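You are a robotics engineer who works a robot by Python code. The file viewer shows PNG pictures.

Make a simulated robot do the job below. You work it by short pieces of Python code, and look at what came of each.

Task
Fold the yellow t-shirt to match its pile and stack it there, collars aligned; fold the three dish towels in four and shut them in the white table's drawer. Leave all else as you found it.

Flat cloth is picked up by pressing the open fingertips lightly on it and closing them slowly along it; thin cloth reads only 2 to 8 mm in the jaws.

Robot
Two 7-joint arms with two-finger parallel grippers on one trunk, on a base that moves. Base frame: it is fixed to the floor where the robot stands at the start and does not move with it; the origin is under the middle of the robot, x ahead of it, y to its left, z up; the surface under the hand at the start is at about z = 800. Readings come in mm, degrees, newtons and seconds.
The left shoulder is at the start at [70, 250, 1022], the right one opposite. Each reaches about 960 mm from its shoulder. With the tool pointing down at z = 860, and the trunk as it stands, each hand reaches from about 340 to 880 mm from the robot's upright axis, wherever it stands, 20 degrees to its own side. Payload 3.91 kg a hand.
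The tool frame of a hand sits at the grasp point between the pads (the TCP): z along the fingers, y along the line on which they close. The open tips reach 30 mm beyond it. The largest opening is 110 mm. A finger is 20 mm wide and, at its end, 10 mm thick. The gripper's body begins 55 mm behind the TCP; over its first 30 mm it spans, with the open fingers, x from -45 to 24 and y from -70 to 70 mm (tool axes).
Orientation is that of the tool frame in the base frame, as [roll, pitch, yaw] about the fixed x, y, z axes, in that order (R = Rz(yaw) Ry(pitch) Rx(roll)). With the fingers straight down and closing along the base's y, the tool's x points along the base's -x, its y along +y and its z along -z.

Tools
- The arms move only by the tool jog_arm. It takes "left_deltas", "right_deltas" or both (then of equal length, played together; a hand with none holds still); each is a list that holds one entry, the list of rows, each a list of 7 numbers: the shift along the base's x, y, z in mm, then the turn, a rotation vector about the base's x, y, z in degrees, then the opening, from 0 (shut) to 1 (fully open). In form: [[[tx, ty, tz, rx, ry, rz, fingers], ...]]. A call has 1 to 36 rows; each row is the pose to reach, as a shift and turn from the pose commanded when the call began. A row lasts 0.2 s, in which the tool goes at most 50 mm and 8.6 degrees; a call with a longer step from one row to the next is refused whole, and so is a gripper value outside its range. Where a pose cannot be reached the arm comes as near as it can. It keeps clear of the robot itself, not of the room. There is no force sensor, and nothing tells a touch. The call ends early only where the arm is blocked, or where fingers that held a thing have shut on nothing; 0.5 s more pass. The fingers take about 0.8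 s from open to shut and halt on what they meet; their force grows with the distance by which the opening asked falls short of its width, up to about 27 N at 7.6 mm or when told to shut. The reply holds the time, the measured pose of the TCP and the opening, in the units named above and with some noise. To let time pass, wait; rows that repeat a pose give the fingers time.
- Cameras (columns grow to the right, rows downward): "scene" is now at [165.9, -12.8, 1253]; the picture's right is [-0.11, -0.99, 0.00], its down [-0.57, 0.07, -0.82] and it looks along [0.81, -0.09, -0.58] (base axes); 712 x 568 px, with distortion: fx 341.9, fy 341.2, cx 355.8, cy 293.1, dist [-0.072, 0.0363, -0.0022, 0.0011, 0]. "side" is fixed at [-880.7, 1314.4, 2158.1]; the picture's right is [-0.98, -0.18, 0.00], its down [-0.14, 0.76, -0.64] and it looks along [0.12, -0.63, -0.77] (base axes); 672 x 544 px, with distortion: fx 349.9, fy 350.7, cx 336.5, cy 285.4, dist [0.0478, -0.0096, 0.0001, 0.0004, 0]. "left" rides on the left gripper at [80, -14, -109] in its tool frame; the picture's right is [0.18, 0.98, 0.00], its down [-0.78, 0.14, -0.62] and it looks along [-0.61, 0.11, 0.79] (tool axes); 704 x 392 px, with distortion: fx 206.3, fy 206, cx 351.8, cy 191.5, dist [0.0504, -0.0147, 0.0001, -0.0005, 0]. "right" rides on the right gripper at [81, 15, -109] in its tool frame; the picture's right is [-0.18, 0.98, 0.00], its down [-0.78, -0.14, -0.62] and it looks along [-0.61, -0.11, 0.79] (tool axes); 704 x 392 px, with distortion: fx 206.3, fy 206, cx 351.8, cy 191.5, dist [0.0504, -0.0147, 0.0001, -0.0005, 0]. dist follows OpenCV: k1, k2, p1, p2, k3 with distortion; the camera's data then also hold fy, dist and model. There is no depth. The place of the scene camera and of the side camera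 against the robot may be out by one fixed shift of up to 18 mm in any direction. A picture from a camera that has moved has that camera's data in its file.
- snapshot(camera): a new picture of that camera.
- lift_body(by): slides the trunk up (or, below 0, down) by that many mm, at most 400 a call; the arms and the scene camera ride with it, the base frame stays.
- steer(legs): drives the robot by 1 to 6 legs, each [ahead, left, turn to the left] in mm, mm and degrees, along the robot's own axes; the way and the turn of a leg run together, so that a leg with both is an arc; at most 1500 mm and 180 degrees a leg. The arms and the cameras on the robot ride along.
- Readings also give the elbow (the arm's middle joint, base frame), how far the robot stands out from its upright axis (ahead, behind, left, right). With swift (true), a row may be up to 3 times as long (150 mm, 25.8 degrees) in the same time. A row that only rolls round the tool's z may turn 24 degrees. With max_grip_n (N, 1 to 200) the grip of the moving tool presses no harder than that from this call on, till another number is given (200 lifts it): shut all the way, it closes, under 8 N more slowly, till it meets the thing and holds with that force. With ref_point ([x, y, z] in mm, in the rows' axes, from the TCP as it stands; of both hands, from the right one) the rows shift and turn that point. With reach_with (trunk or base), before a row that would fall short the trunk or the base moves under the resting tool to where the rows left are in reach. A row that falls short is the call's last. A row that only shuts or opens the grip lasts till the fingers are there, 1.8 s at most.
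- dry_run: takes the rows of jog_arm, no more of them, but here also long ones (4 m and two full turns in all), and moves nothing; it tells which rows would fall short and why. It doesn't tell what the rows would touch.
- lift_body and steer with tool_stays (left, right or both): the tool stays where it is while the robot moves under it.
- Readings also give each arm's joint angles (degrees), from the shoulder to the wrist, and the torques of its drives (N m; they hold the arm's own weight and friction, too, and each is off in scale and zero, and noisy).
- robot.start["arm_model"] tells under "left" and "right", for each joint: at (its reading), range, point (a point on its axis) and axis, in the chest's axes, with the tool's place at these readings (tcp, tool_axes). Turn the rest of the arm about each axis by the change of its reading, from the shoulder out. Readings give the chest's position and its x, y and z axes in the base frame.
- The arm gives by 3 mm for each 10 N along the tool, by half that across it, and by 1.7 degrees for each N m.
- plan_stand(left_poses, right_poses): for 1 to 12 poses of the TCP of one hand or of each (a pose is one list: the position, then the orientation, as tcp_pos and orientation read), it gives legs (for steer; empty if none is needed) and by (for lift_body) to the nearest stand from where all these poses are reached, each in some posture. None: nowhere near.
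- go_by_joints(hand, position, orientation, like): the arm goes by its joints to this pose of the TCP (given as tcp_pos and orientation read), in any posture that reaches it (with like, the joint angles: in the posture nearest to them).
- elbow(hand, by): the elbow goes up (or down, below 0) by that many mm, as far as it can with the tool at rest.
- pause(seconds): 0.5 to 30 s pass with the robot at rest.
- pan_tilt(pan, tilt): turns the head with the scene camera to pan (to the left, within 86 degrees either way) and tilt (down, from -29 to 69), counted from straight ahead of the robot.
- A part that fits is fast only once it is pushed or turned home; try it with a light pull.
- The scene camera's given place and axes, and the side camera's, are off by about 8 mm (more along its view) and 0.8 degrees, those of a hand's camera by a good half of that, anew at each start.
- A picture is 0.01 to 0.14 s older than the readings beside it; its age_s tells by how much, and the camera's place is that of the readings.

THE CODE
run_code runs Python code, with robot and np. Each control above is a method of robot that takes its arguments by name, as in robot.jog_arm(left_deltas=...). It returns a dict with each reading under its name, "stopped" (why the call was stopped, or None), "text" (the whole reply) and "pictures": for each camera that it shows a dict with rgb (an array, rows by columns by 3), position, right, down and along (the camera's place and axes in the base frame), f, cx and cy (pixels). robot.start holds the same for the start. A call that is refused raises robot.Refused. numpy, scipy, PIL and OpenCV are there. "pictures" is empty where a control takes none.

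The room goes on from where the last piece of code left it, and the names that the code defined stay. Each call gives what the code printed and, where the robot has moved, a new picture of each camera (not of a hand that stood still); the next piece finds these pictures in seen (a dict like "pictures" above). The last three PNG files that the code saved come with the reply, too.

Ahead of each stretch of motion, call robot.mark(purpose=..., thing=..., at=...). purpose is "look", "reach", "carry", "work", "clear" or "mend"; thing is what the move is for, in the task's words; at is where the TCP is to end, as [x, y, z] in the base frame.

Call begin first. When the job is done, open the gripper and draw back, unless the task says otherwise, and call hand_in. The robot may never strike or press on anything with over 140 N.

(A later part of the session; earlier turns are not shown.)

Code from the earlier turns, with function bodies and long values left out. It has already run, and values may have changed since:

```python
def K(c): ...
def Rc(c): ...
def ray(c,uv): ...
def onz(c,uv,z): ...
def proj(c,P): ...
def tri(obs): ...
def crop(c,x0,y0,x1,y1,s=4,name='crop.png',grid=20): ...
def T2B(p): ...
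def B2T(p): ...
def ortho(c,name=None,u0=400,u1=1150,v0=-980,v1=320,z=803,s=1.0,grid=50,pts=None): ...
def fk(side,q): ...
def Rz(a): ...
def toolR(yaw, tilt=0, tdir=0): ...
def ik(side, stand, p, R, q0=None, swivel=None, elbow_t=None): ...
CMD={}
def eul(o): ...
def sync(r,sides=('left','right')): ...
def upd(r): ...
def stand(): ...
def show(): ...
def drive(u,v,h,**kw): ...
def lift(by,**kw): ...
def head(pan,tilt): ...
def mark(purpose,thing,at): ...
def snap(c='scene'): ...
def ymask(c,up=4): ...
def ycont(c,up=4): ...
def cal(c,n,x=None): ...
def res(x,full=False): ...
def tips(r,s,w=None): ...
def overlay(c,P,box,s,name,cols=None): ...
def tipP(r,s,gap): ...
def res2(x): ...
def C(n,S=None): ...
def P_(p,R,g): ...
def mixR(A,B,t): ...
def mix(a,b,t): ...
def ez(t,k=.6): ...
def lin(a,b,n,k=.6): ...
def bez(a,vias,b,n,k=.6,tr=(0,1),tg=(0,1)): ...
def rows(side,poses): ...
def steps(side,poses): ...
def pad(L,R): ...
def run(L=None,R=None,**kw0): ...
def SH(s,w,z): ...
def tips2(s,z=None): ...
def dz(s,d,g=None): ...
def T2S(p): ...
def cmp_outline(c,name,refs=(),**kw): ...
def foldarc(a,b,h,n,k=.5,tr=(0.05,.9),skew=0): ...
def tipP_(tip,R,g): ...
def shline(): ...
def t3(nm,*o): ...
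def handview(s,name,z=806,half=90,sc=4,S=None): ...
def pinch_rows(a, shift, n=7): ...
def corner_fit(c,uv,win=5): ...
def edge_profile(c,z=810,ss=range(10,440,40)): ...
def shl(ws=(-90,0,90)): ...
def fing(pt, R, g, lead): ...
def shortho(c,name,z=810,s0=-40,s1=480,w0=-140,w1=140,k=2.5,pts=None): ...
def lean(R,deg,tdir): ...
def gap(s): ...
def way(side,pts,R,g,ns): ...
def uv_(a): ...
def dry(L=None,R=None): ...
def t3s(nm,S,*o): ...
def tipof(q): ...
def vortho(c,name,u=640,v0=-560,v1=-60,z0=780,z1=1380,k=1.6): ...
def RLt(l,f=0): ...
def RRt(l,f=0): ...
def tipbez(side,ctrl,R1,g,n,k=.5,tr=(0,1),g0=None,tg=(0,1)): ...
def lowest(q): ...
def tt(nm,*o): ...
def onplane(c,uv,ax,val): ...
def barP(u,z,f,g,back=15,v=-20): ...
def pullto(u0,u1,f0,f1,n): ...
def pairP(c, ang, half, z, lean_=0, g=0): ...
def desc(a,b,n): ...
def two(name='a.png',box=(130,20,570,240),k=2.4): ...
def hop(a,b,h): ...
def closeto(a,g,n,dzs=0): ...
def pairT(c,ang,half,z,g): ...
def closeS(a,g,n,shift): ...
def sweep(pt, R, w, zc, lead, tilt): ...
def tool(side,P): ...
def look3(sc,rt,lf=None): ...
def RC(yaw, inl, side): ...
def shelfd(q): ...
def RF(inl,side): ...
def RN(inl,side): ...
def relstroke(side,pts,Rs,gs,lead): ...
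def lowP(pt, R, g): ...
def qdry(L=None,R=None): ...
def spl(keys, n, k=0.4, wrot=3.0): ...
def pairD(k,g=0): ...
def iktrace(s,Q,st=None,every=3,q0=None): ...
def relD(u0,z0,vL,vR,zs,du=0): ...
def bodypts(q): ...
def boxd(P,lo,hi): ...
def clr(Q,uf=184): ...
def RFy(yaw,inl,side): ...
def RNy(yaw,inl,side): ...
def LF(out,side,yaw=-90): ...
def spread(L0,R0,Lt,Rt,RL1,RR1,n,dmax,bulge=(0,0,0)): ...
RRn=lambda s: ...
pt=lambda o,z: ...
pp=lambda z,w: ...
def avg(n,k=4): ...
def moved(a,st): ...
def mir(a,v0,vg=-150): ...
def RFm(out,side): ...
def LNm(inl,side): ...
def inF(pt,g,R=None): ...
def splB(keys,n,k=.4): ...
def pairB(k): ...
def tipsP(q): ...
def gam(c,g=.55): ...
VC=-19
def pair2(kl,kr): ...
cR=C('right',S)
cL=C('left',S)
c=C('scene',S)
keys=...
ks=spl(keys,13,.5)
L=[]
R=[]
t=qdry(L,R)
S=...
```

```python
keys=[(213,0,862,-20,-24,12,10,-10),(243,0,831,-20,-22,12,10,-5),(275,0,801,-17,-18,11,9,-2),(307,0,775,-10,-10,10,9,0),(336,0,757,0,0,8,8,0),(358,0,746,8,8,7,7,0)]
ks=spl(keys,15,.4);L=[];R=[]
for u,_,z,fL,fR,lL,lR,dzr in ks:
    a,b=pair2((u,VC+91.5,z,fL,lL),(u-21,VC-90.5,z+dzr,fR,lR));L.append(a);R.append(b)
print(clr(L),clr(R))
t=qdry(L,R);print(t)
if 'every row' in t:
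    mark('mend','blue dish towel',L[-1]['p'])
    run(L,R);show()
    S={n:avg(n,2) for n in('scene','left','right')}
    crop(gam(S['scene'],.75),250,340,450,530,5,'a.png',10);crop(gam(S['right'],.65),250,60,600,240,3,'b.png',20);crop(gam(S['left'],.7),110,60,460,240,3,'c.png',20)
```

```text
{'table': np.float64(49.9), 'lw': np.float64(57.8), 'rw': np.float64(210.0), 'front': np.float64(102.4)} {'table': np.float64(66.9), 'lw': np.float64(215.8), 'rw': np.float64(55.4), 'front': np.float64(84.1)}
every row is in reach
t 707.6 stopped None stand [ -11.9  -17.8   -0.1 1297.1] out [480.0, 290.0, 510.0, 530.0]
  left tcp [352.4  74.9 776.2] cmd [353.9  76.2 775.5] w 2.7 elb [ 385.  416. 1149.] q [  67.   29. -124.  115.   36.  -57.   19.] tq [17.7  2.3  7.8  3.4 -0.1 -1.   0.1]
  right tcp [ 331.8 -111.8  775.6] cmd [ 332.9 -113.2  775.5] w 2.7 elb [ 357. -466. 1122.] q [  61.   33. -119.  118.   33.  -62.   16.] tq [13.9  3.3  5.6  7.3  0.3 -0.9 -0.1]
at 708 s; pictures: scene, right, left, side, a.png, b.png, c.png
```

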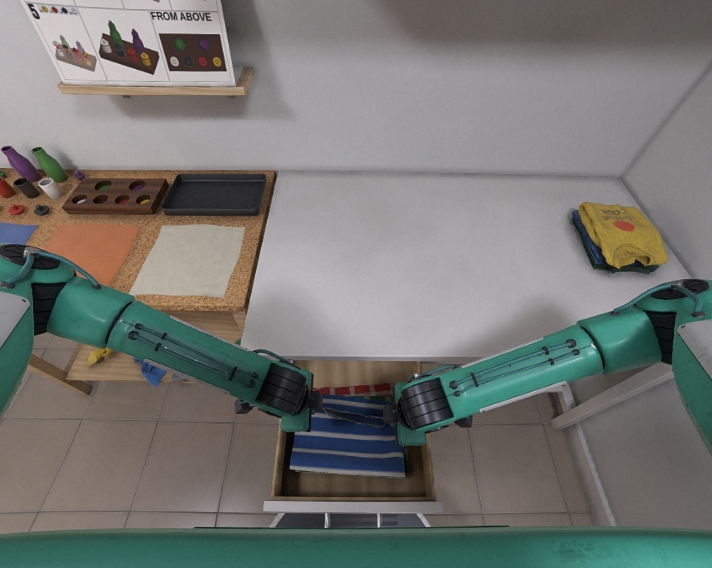

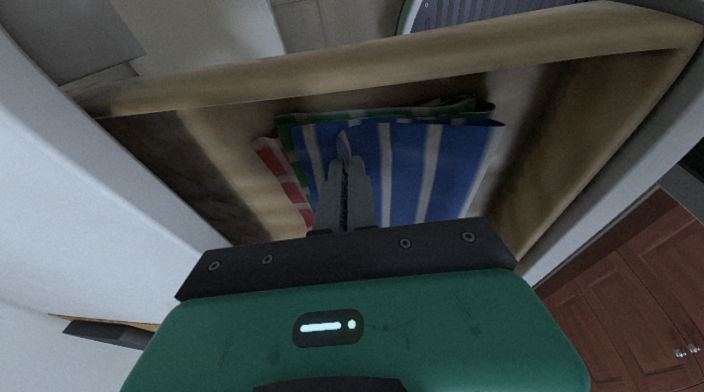

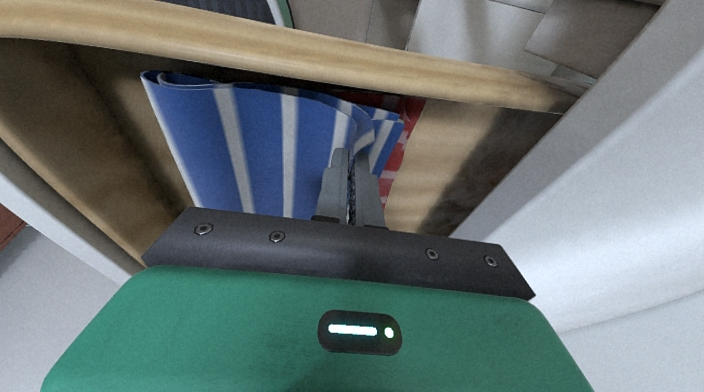

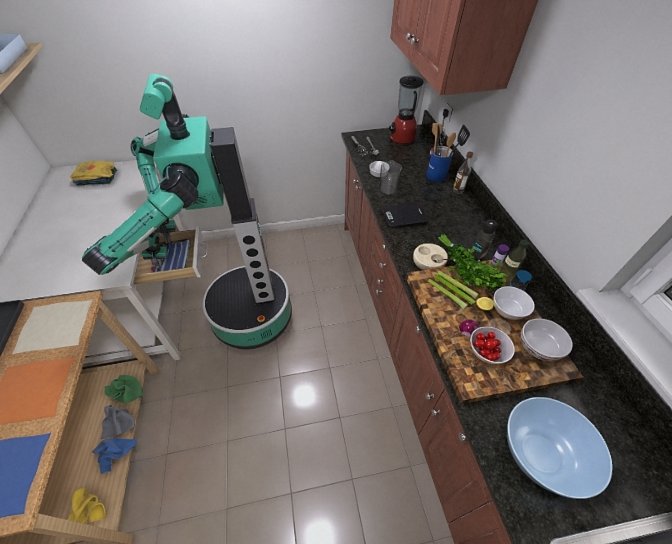

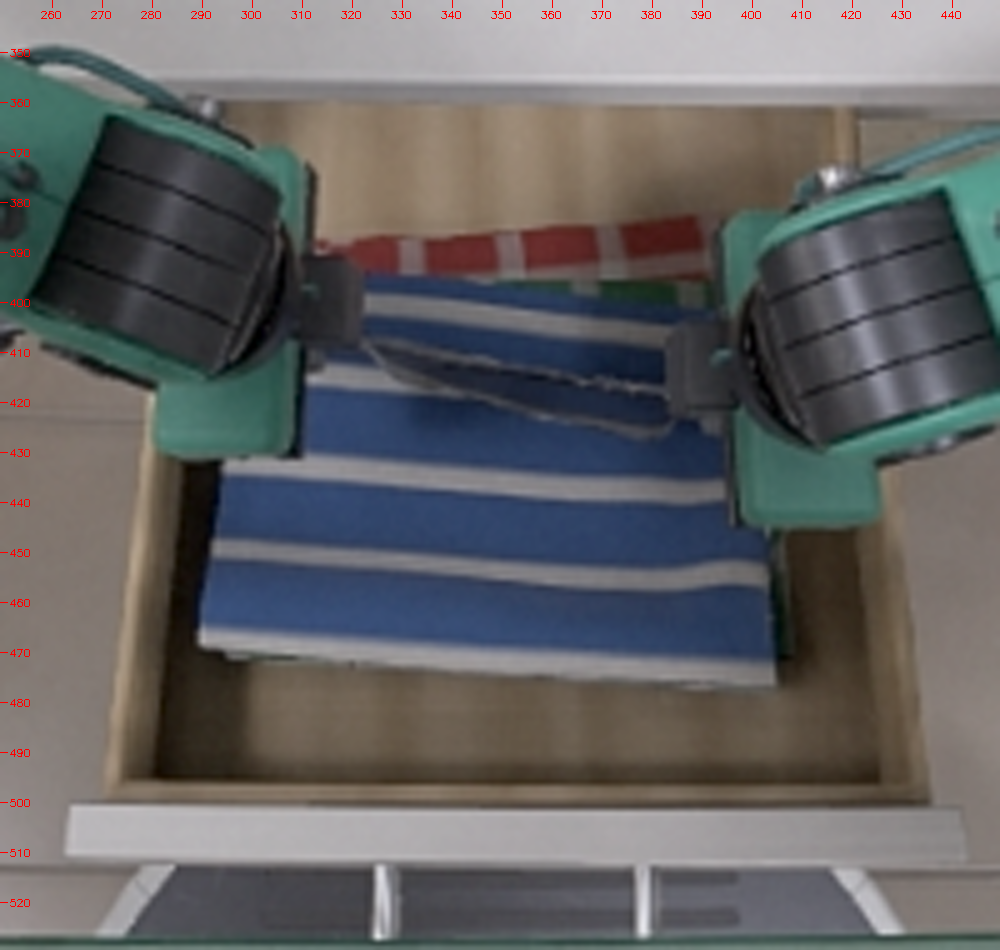

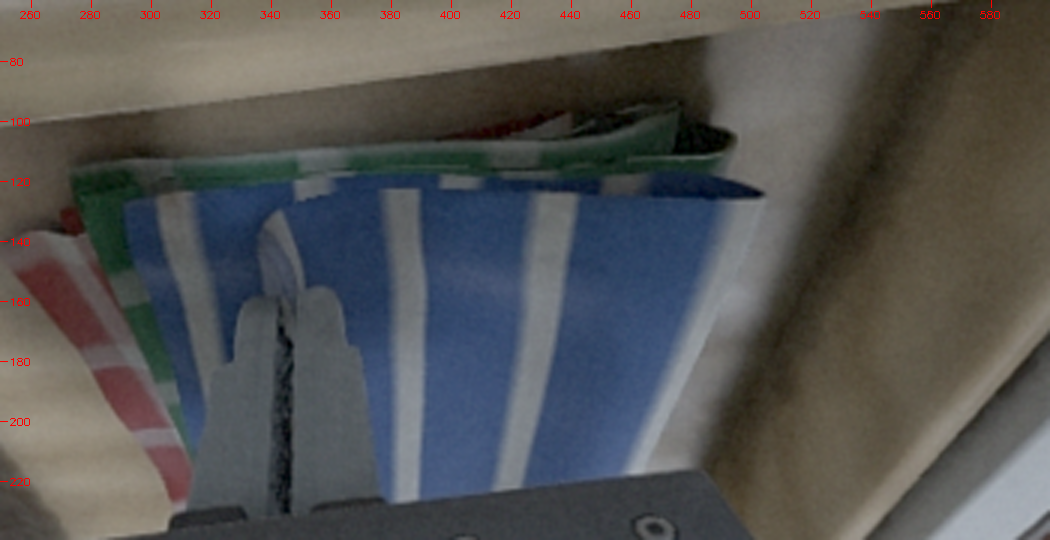

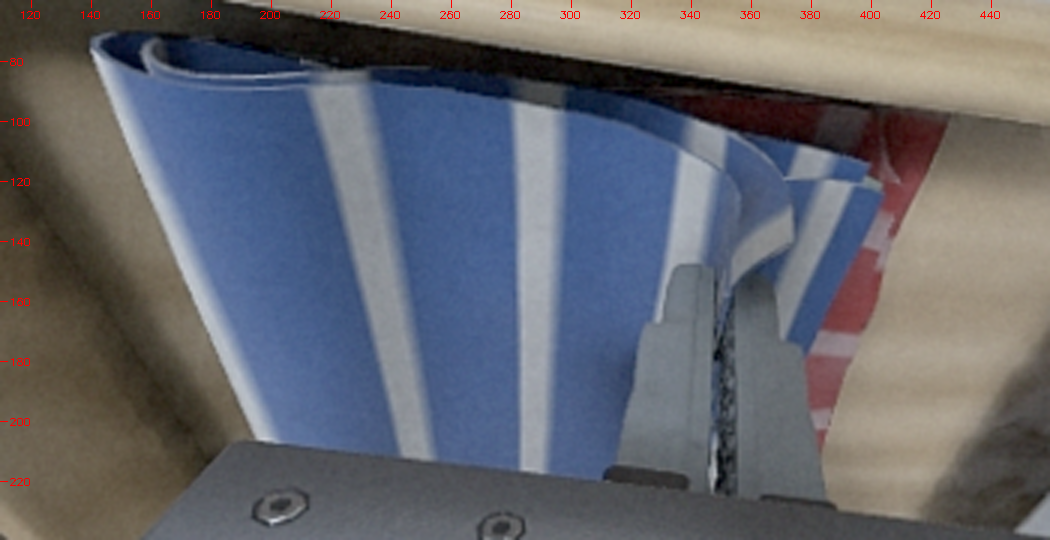

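```python
L,_=relD(359,746,VC+91.5,VC-90.5,741,0)
_,R=relD(342,746,VC+91.5,VC-90.5,741,0)
L+=tipbez(L[-1],[(365,VC+95,850),(340,150,915)],RLt(8,8),.3,5,.3)
R+=tipbez(R[-1],[(355,VC-95,850),(370,-210,925)],RRt(8,8),.3,5,.3)
print(clr(L),clr(R))
t=qdry(L,R);print(t)
if 'every row' in t:
    mark('clear','blue dish towel',L[-1]['p'])
    run(L,R);show()
    S={n:avg(n,3) for n in('scene','left','right')}
    crop(gam(S['scene'],.8),250,340,450,530,5,'a.png',10);crop(gam(S['right'],.7),300,60,540,240,4,'b.png',20);crop(gam(S['left'],.8),180,60,420,240,4,'c.png',20)
```

```text
{'table': np.float64(48.0), 'lw': np.float64(46.4), 'rw': np.float64(198.6), 'front': np.float64(102.8)} {'table': np.float64(55.8), 'lw': np.float64(207.8), 'rw': np.float64(40.1), 'front': np.float64(87.3)}
every row is in reach
t 711.0 stopped None stand [ -11.9  -17.8   -0.1 1296.7] out [430.0, 290.0, 620.0, 650.0]
  left tcp [334.6 153.3 944.9] cmd [335.9 154.2 944.4] w 32.8 elb [ 336.  524. 1266.] q [  86.   48. -122.  140.   50.  -64.   11.] tq [15.2  0.   8.9  3.4 -0.2 -0.   0. ]
  right tcp [ 364.6 -213.6  954.9] cmd [ 365.9 -214.2  954.4] w 33.9 elb [ 292. -588. 1262.] q [  84.   56. -115.  138.   56.  -64.   -2.] tq [12.6 -0.5  8.4  5.3 -0.  -0.1 -0.2]
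at 711 s; pictures: scene, right, left, side, a.png, b.png, c.png
```

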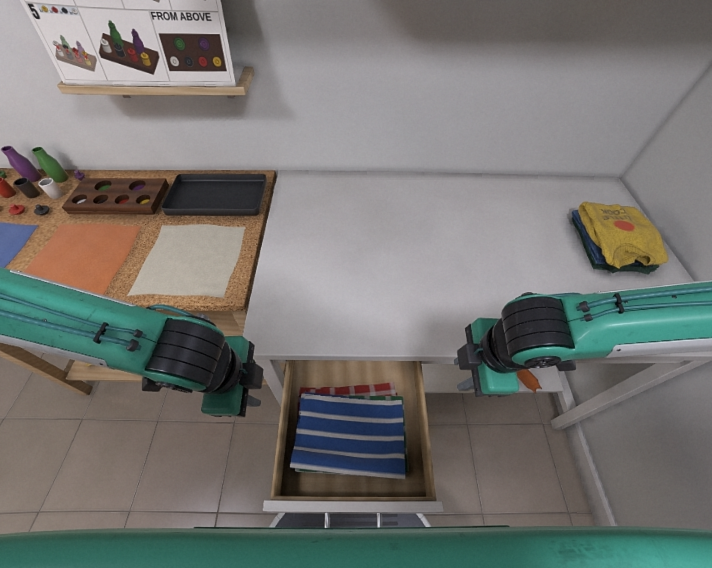

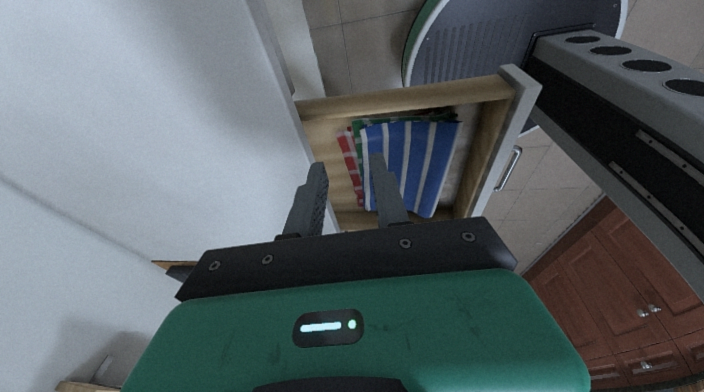

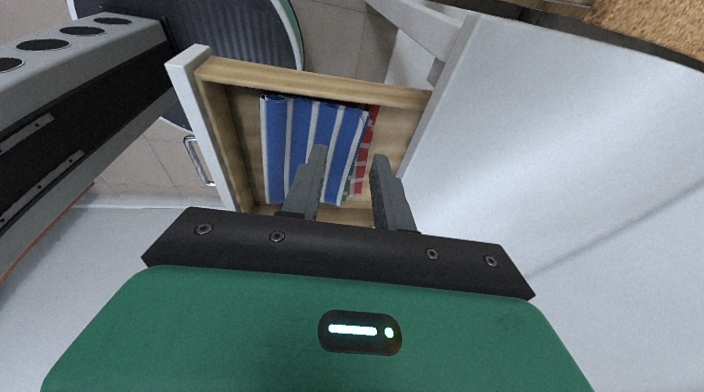

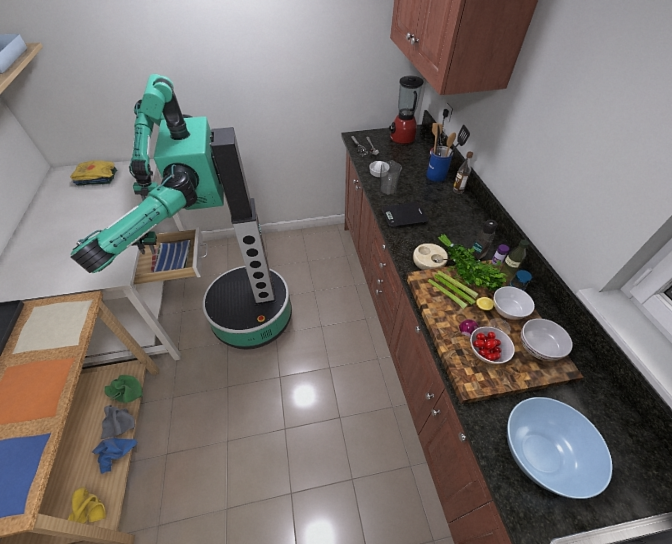

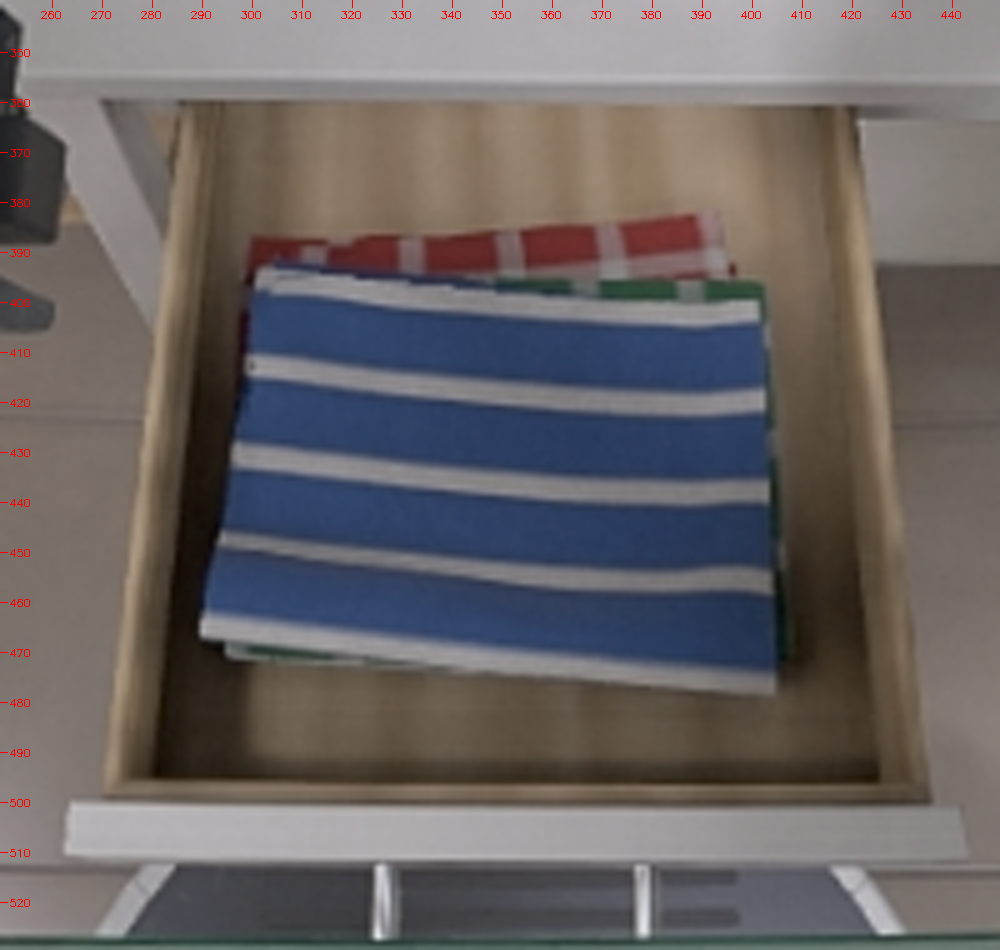

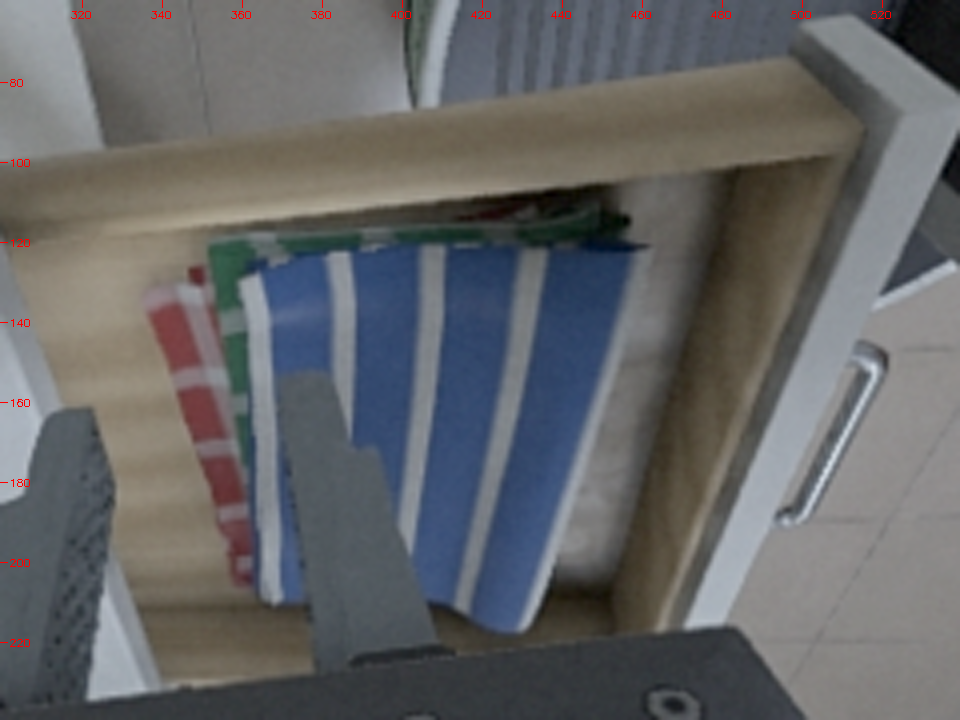

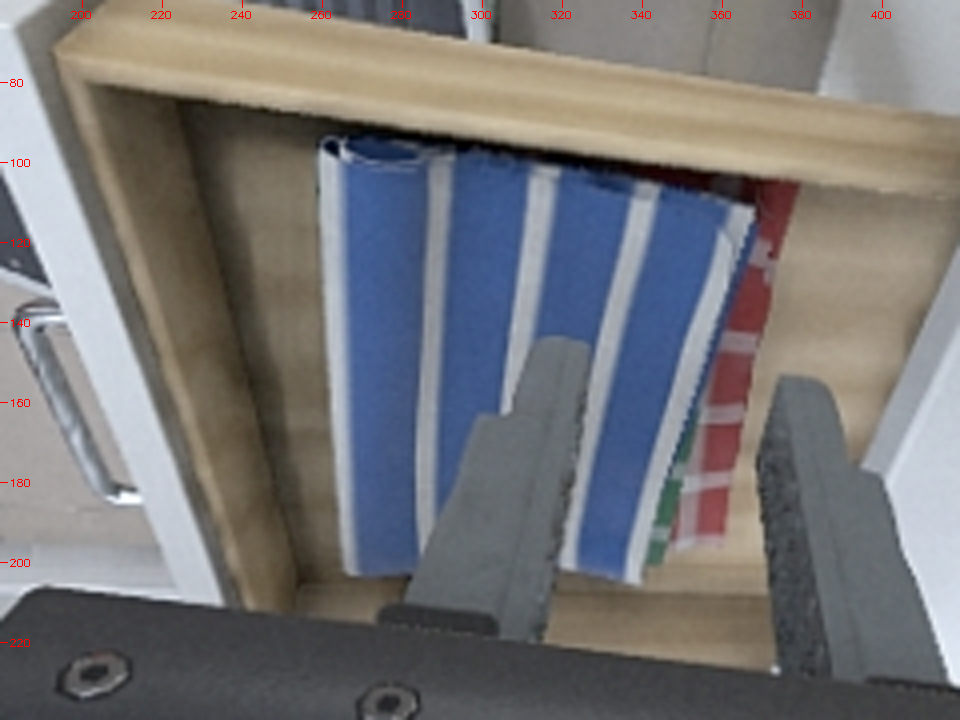

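```python
t3s('fold L nose',S,('scene',(290,465)),('left',(260,97)),('right',(431,217)))
t3s('fold L top',S,('left',(272,101)),('right',(425,217.5)))
t3s('fold R nose',S,('scene',(405,477)),('left',(267,203)),('right',(462,121)))
t3s('free L',S,('scene',(301,393)),('left',(368,112)),('right',(365,210)))
t3s('free R',S,('scene',(401,400)),('left',(340,205)),('right',(360,129.5)))
t3s('bar L',S,('left',(185,139)),('right',(497,188.5)))
t3s('bar R',S,('left',(207,183)),('right',(519.5,149)))
t3s('panel TL',S,('left',(167,63)),('scene',(263,511)))
t3s('panel TR',S,('right',(541,85)),('scene',(443,512)))
```

```text
fold L nose [245.7 112.7 741.1] [2.9 3.5 3.6]
fold L top [262.8 107.8 744.9] [3.8 2.2]
fold R nose [ 223.1 -124.2  731.5] [3.7 2.4 3.9]
free L [403.7 102.3 723.8] [3.1 3.1 3.3]
free R [ 384.5 -128.8  730.8] [3.4 1.7 3.2]
bar L [132.   27.8 736. ] [5.5 4.2]
bar R [130.3 -68.  736.9] [2.5 2.9]
panel TL [161.4 149.6 774.3] [6.5 2.7]
panel TR [ 155.8 -180.   756.1] [2.2 1.1]
at 711 s; pictures: none, as the robot has not moved
```

```python
pre=barP(128,733,13,.22,back=11);pre['p']=pre['p']-58*pre['R'][:,2]
L=tipbez('left',[(310,80,840),(150,-15,830),tipof(pre)],pre['R'],.22,13,.5)
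print(min(lowest(q) for q in L[:-3]),[tipof(q).round(0) for q in L[-5:]])
print(clr(L),round(min(boxd(tipsP(q),(158,-185,690),(186,157,774)) for q in L),1))
t=qdry(L,None);print(t)
if 'every row' in t:
    mark('reach','drawer',L[-1]['p'])
    run(L,None);show()
    S={n:avg(n,2) for n in('scene','left')}
    crop(gam(S['left'],.8),250,60,450,230,5,'a.png',10)
```

```text
794.0838006147808 [array([167.,   1., 810.]), array([148.,  -9., 799.]), array([134., -15., 789.]), array([124., -19., 779.]), array([119., -20., 771.])]
{'table': np.float64(187.8), 'lw': np.float64(157.3), 'rw': np.float64(144.2), 'front': np.float64(90.4)} 15.3
every row is in reach
t 713.9 stopped None stand [ -11.9  -17.8   -0.1 1296.8] out [440.0, 290.0, 330.0, 650.0]
  left tcp [111.4 -20.7 800.3] cmd [112.5 -20.  800.2] w 23.8 elb [ 338.  233. 1009.] q [  46.    2. -130.  123.   24.  -99.   48.] tq [10.7 -4.5  7.5  7.4 -0.3 -0.2  0.1]
  right tcp [ 364.9 -214.5  954.7] cmd [ 365.9 -214.2  954.4] w 33.9 elb [ 292. -587. 1262.] q [  84.   56. -115.  137.   56.  -64.   -2.] tq [12.8  0.4  7.9  5.5 -0.1 -0.1 -0.2]
at 714 s; pictures: scene, left, side, a.png
```

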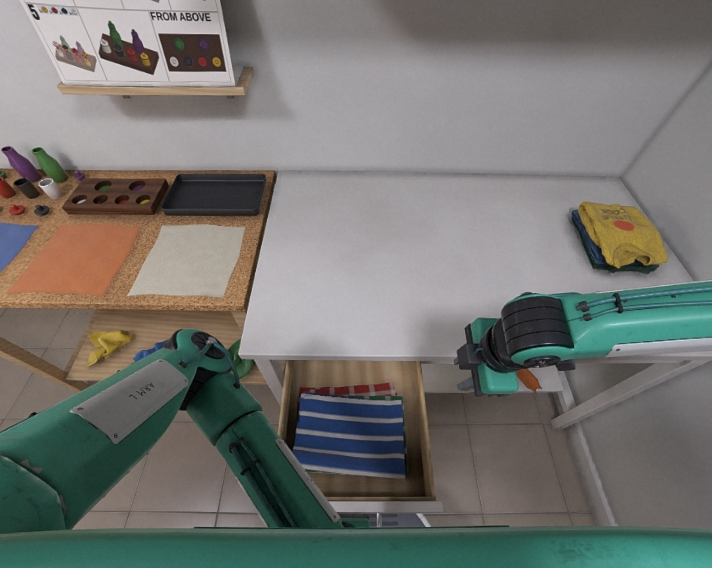

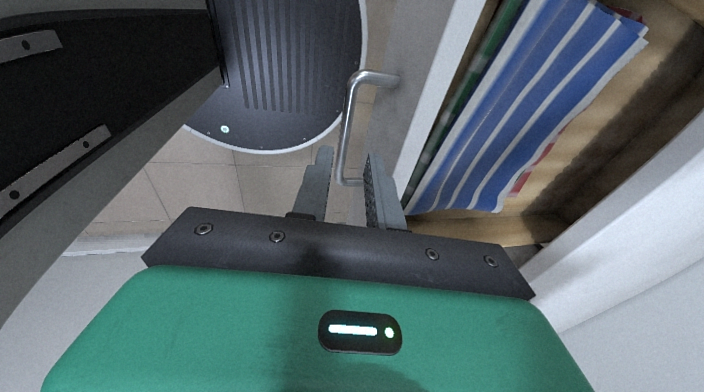

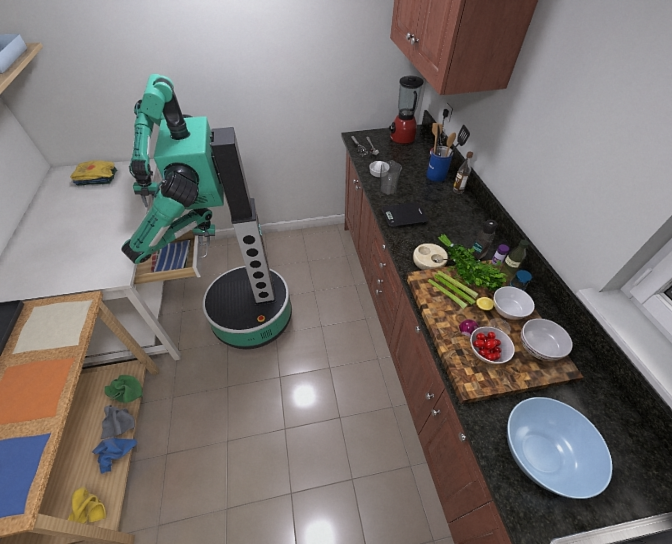

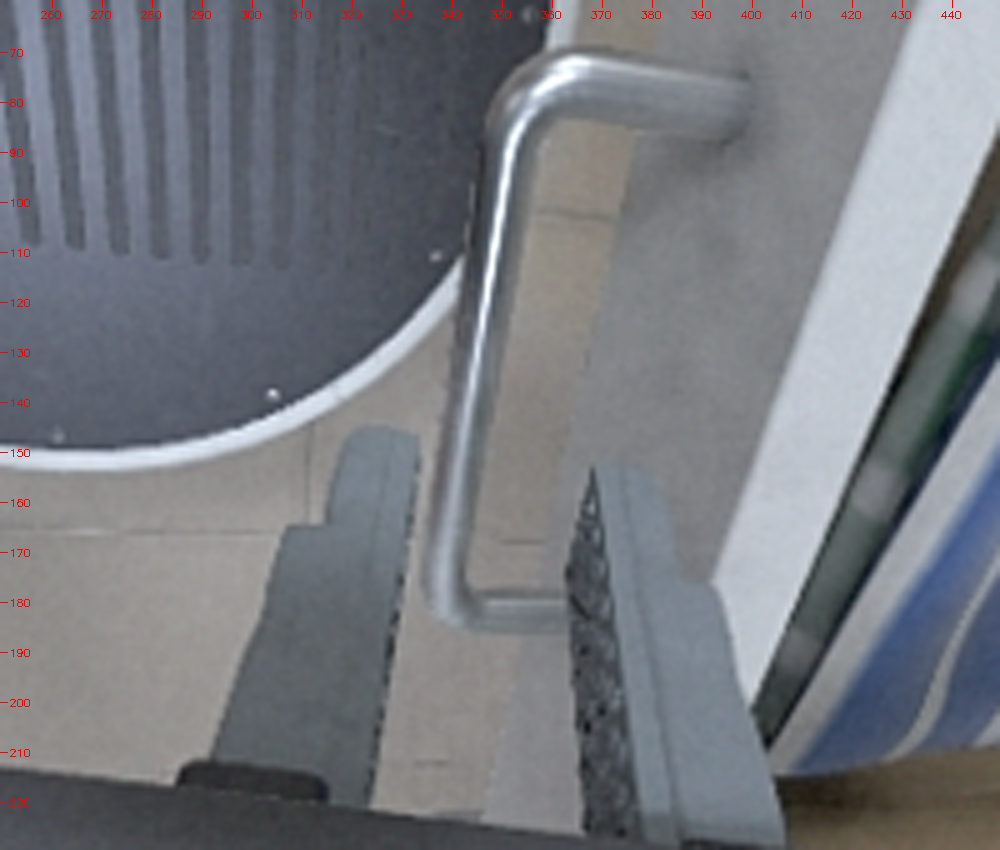

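```python
cL=C('left',S)
for uv in[(351,92),(345,135),(339,175),(397,81)]: print(uv,onplane(cL,uv,2,733).round(1))
ub=float(onplane(cL,(345,135),2,733)[0]);print(ub)
g0=barP(ub,733,13,.22,back=11)
L=lin(CMD['left'],g0,5,.7)+[P_(g0['p'],g0['R'],g) for g in(.1,0,0)]
t=qdry(L+pullto(ub,451,13,62,20),None);print(t)
if 'every row' in t and 120<ub<135:
    mark('reach','drawer',g0['p'])
    run(L,None);show()
```

```text
(351, 92) [122.3  19.4 733. ]
(345, 135) [123.3 -16.7 733. ]
(339, 175) [124.  -61.3 733. ]
(397, 81) [158.4  31.9 733. ]
123.26369143917523
every row is in reach
t 716.2 stopped None stand [ -11.9  -17.8   -0.1 1296.4] out [430.0, 290.0, 340.0, 650.0]
  left tcp [119.6 -20.4 743.6] cmd [120.8 -20.  743.7] w 9.8 elb [ 329.  241. 1001.] q [  44.    3. -132.  115.   21.  -91.   47.] tq [11.2 -5.3  8.7  7.3 -1.  -0.4 -0.2]
  right tcp [ 364.8 -214.4  954.6] cmd [ 365.9 -214.2  954.4] w 33.9 elb [ 292. -587. 1262.] q [  84.   56. -115.  137.   56.  -64.   -2.] tq [13.5  0.2  7.7  5.4 -0.  -0.1 -0.2]
at 716 s; pictures: scene, left, side
```

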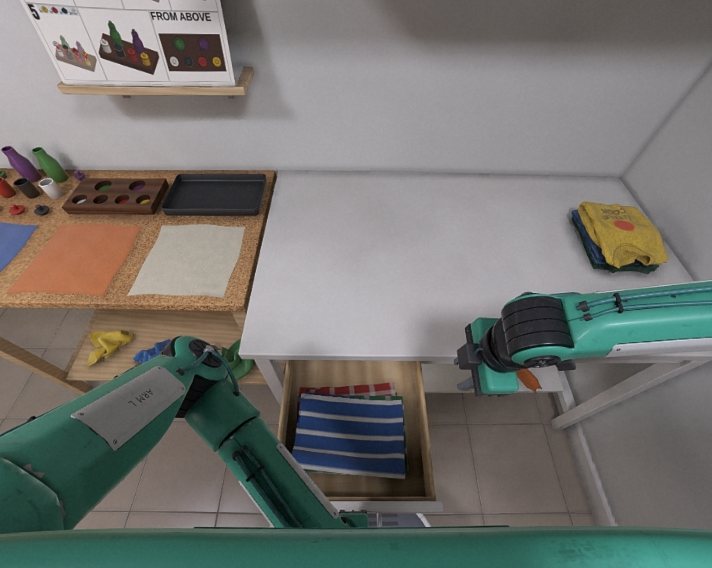

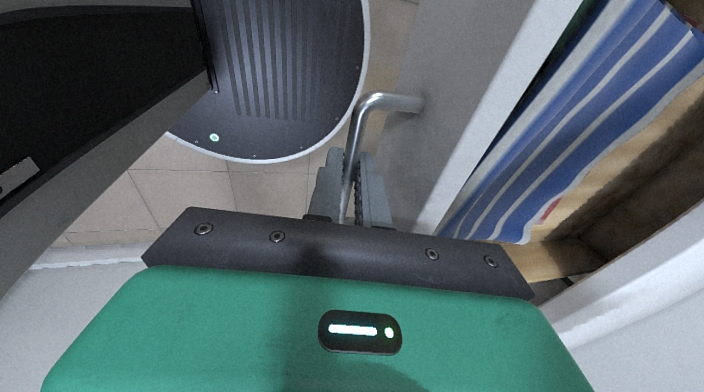

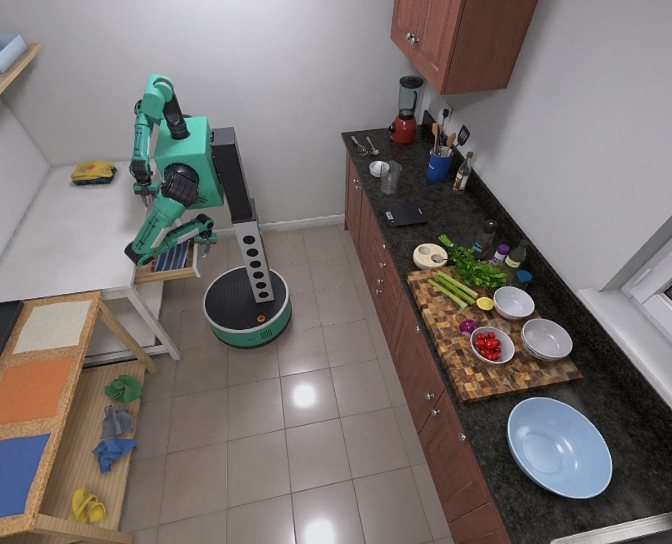

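```python
n=24
L=[barP(ub+(448-ub)*ez((i+1)/n,.8),733,13+49*min(1,(i+1)/(n-4)),0,back=11) for i in range(n)]
print(round(min(boxd(bodypts(q),(453,-930,777),(1110,235,803)) for q in L),1))
t=qdry(L,None);print(t)
if 'every row' in t:
    mark('work','drawer',L[-1]['p'])
    run(L,None);show()
    S={n:avg(n,2) for n in('scene','left','right','side')}
    crop(gam(S['left'],.7),220,0,520,230,4,'a.png',20);crop(gam(S['right'],.7),260,20,500,240,4,'b.png',20)
```

```text
38.0
every row is in reach
t 721.3 stopped None stand [ -11.9  -17.8   -0.1 1297.3] out [480.0, 290.0, 370.0, 650.0]
  left tcp [430.6 -22.1 735.5] cmd [438.3 -20.  738.2] w 9.8 elb [ 350.  280. 1026.] q [  49.    9. -124.   90.  -15.  -90.   35.] tq [26.8 -0.3 13.6  0.2 -2.9 -2.8 -0.4]
  right tcp [ 364.8 -214.7  954.5] cmd [ 365.9 -214.2  954.4] w 33.9 elb [ 292. -587. 1262.] q [  84.   56. -116.  137.   56.  -64.   -2.] tq [13.1  0.3  8.8  6.1 -0.  -0.2 -0.1]
at 721 s; pictures: scene, left, side, a.png, b.png
```

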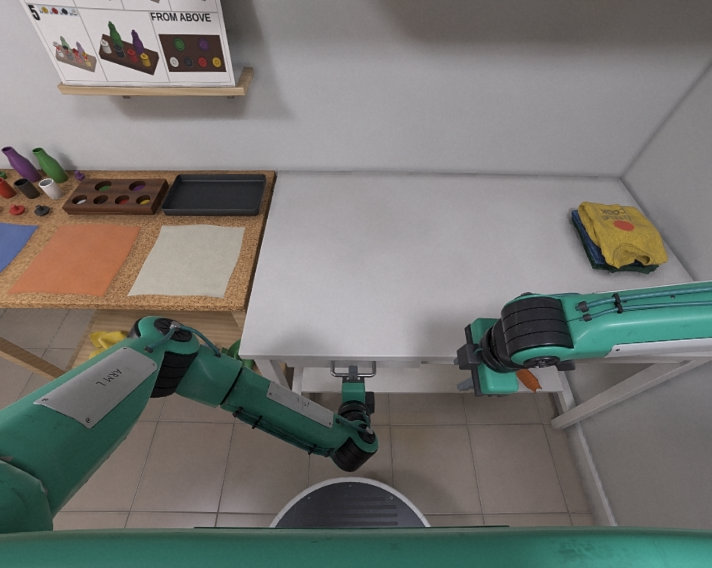

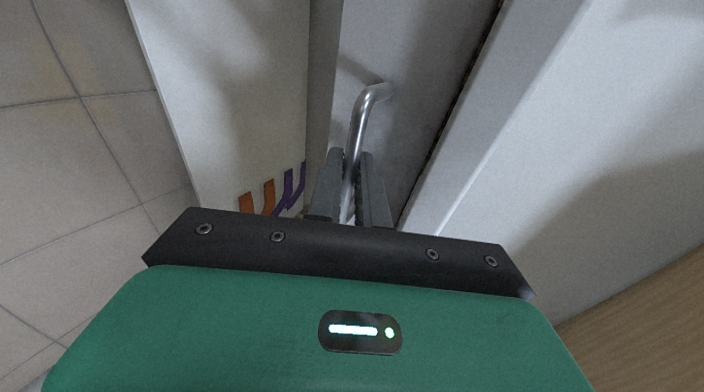

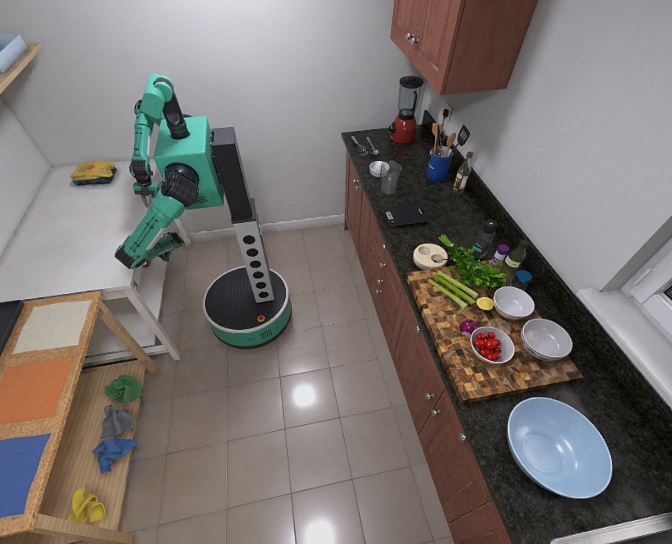

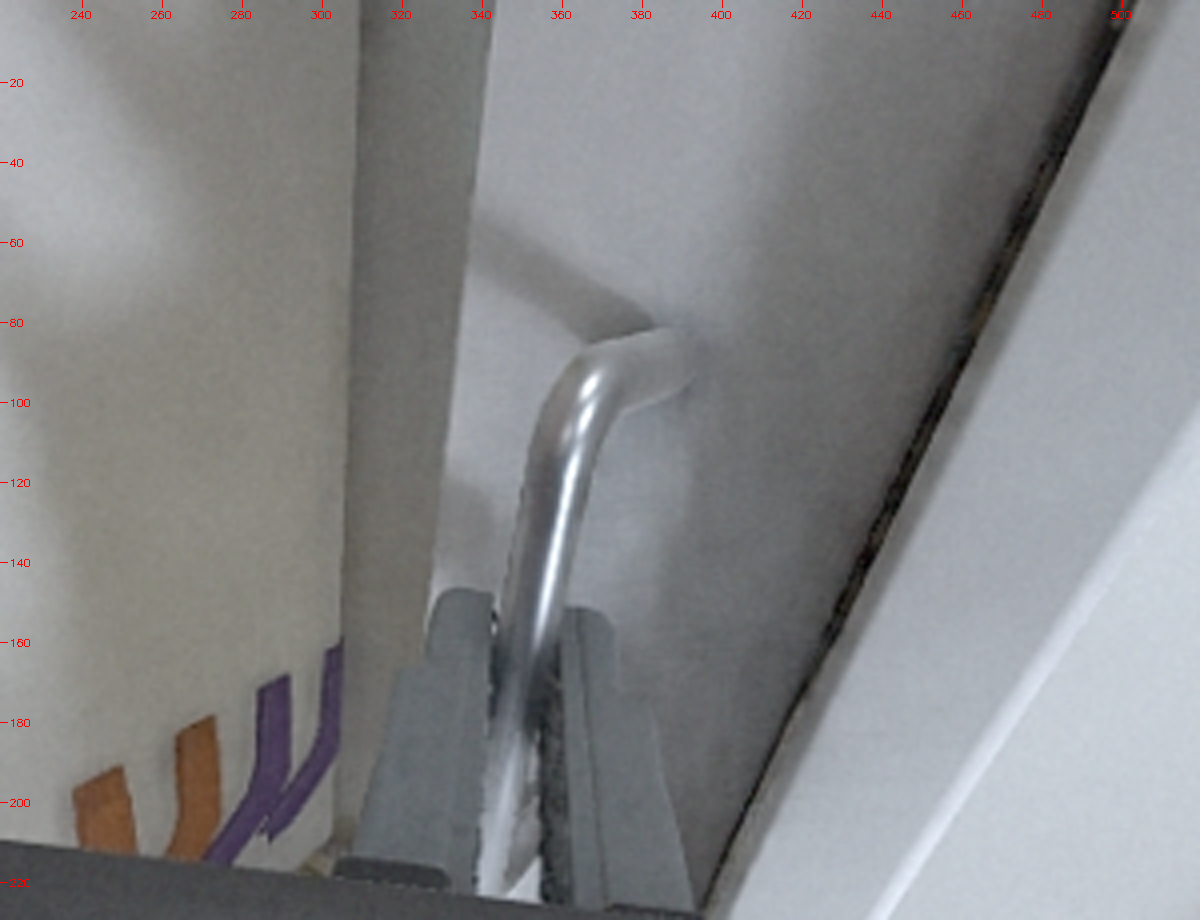

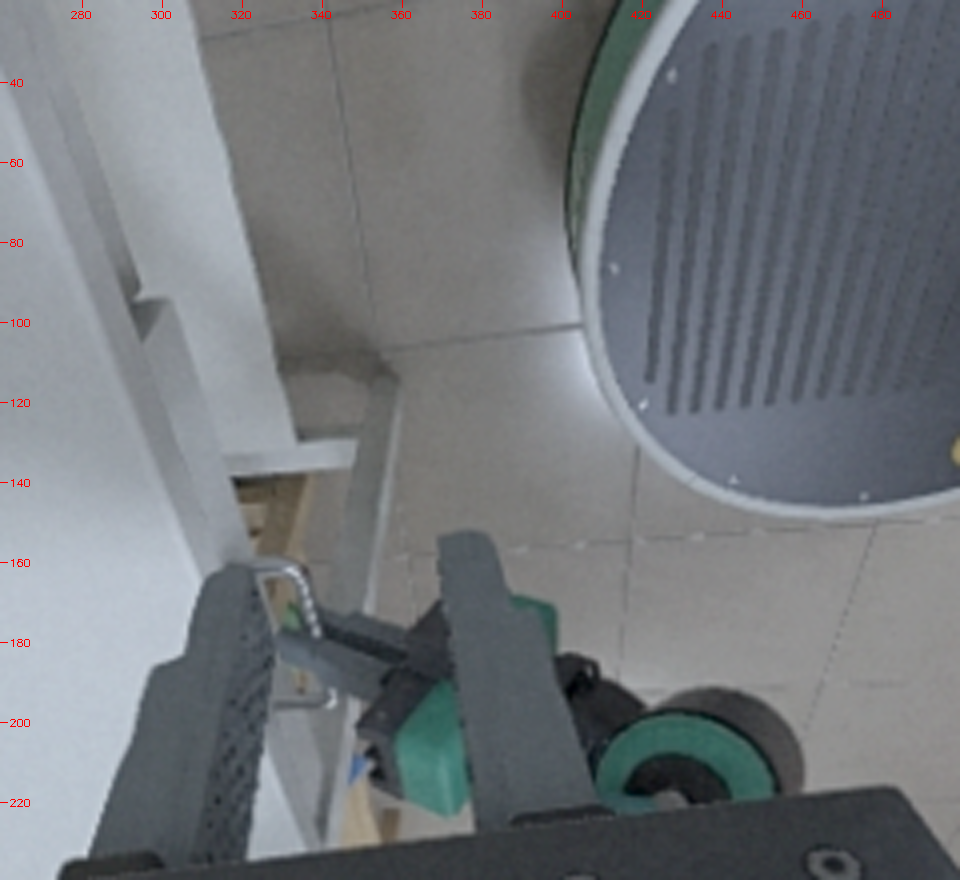

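```python
mark('work','drawer',barP(451,733,62,0,back=11)['p'])
run([barP(u,733,62,0,back=11) for u in(452,456,459.5,461.5)],None);show()
S={n:avg(n,2) for n in('scene','left','right','side')}
crop(gam(S['left'],.7),220,0,520,230,4,'a.png',20);crop(gam(S['right'],.7),260,60,380,220,6,'b.png',10)
cL=C('left',S);print(onplane(cL,(357,130),2,733))
```

```text
t 722.3 stopped None stand [ -11.9  -17.8   -0.1 1297.3] out [490.0, 290.0, 370.0, 650.0]
  left tcp [440.9 -22.5 735.2] cmd [451.8 -20.  738.2] w 9.8 elb [ 353.  281. 1029.] q [  49.    9. -123.   89.  -15.  -88.   35.] tq [29.6  0.8 15.1 -1.6 -3.3 -2.6 -0.4]
  right tcp [ 364.3 -214.7  954.7] cmd [ 365.9 -214.2  954.4] w 33.9 elb [ 292. -587. 1262.] q [  84.   56. -116.  137.   56.  -64.   -2.] tq [13.2  0.1  8.   5.6  0.  -0.2 -0.2]
[443.3  14.9 733. ]
at 722 s; pictures: scene, left, side, a.png, b.png
```

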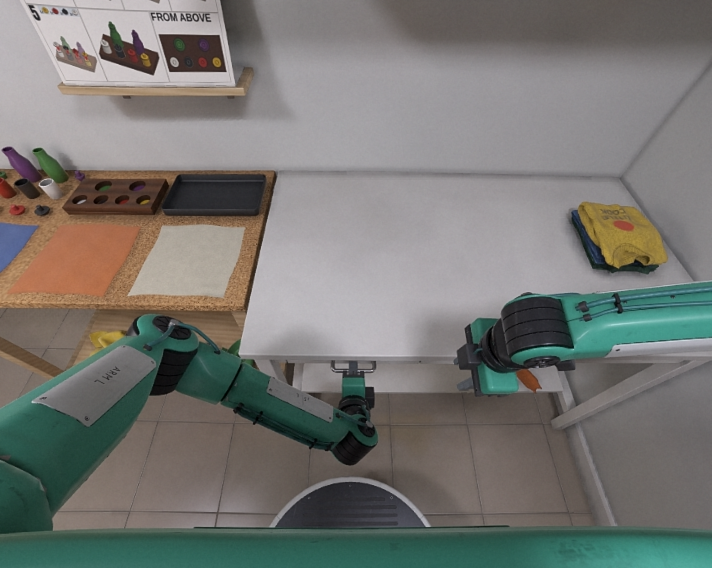

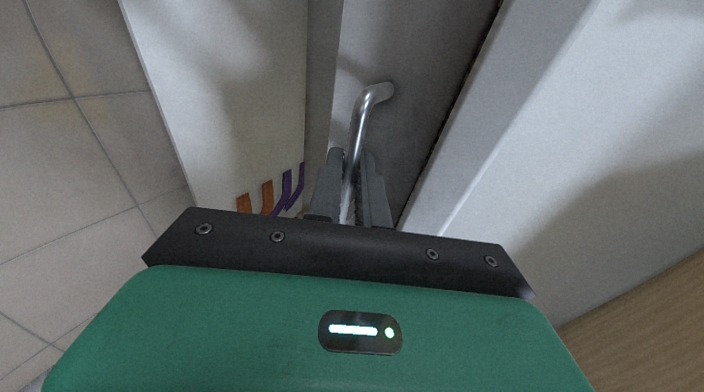

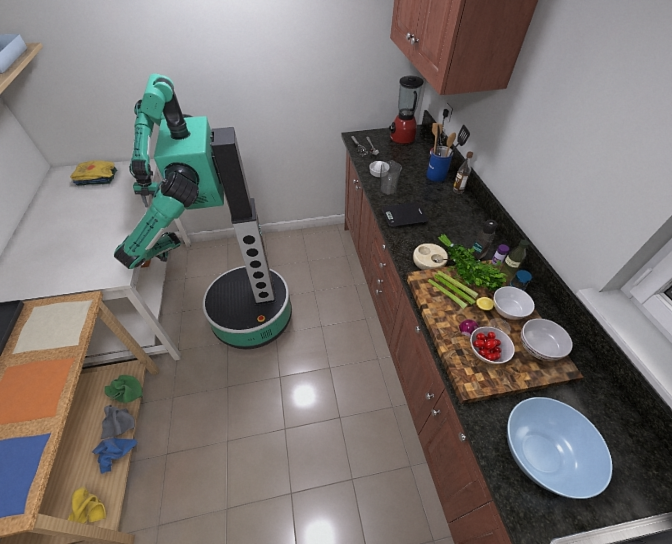

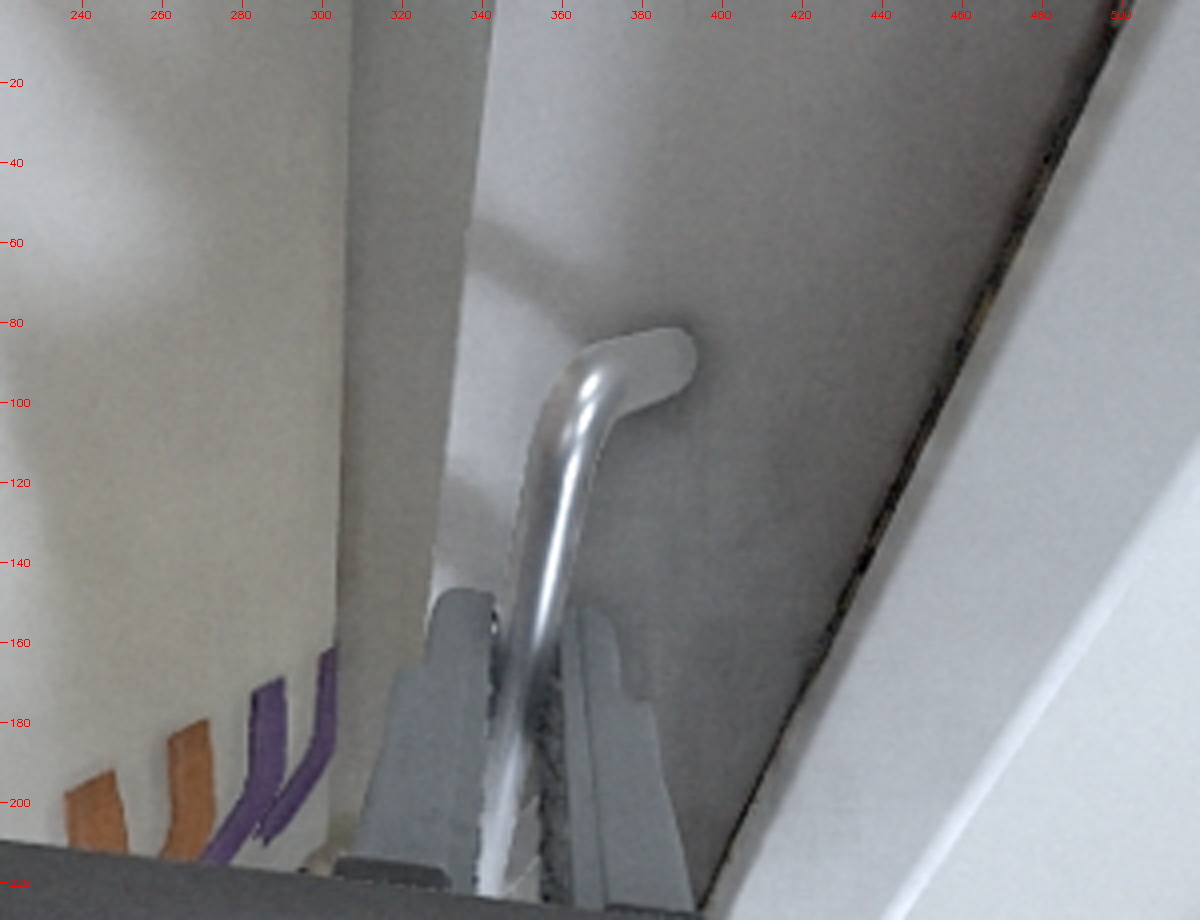

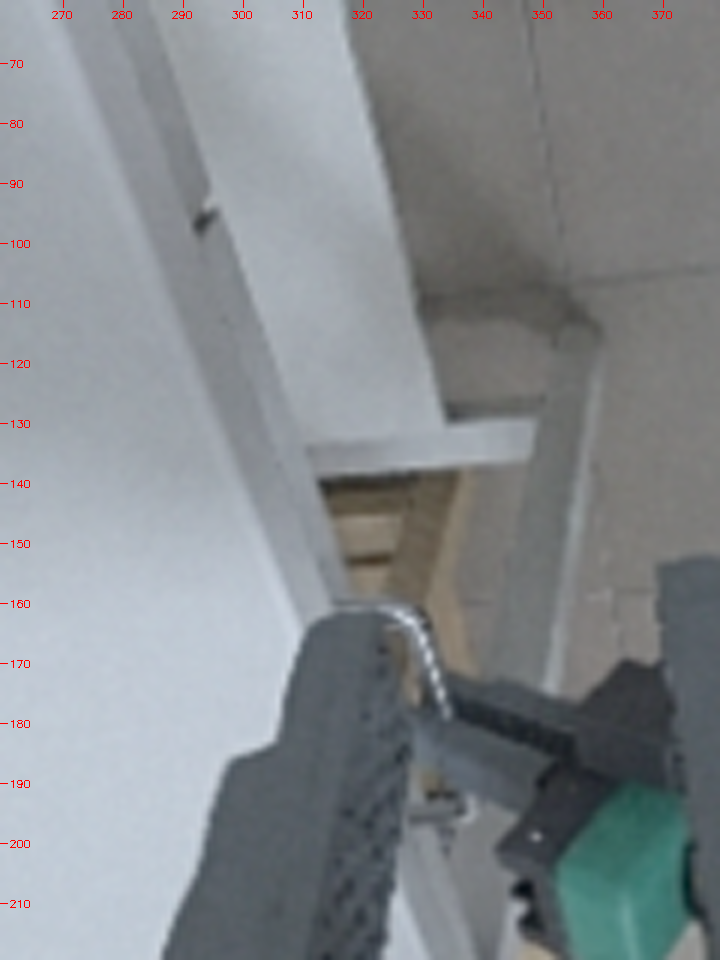

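```python
run([barP(u,733,62,0,back=11) for u in(463.5,465)],None);show()
S={n:avg(n,2) for n in('scene','right')}
crop(gam(S['right'],.7),260,60,380,220,6,'b.png',10)
```

```text
t 722.9 stopped None stand [ -12.   -17.8   -0.1 1297.4] out [490.0, 290.0, 370.0, 650.0]
  left tcp [441.  -22.6 735.2] cmd [455.3 -20.  738.2] w 9.8 elb [ 353.  281. 1029.] q [  49.    9. -123.   89.  -15.  -88.   35.] tq [33.5  1.4 17.  -3.6 -3.7 -2.7 -0.4]
  right tcp [ 363.5 -214.5  954.8] cmd [ 365.9 -214.2  954.4] w 33.9 elb [ 292. -587. 1262.] q [  84.   56. -116.  137.   56.  -64.   -2.] tq [13.8 -1.   8.1  5.4  0.1 -0.1 -0.3]
at 723 s; pictures: scene, side, b.png
```

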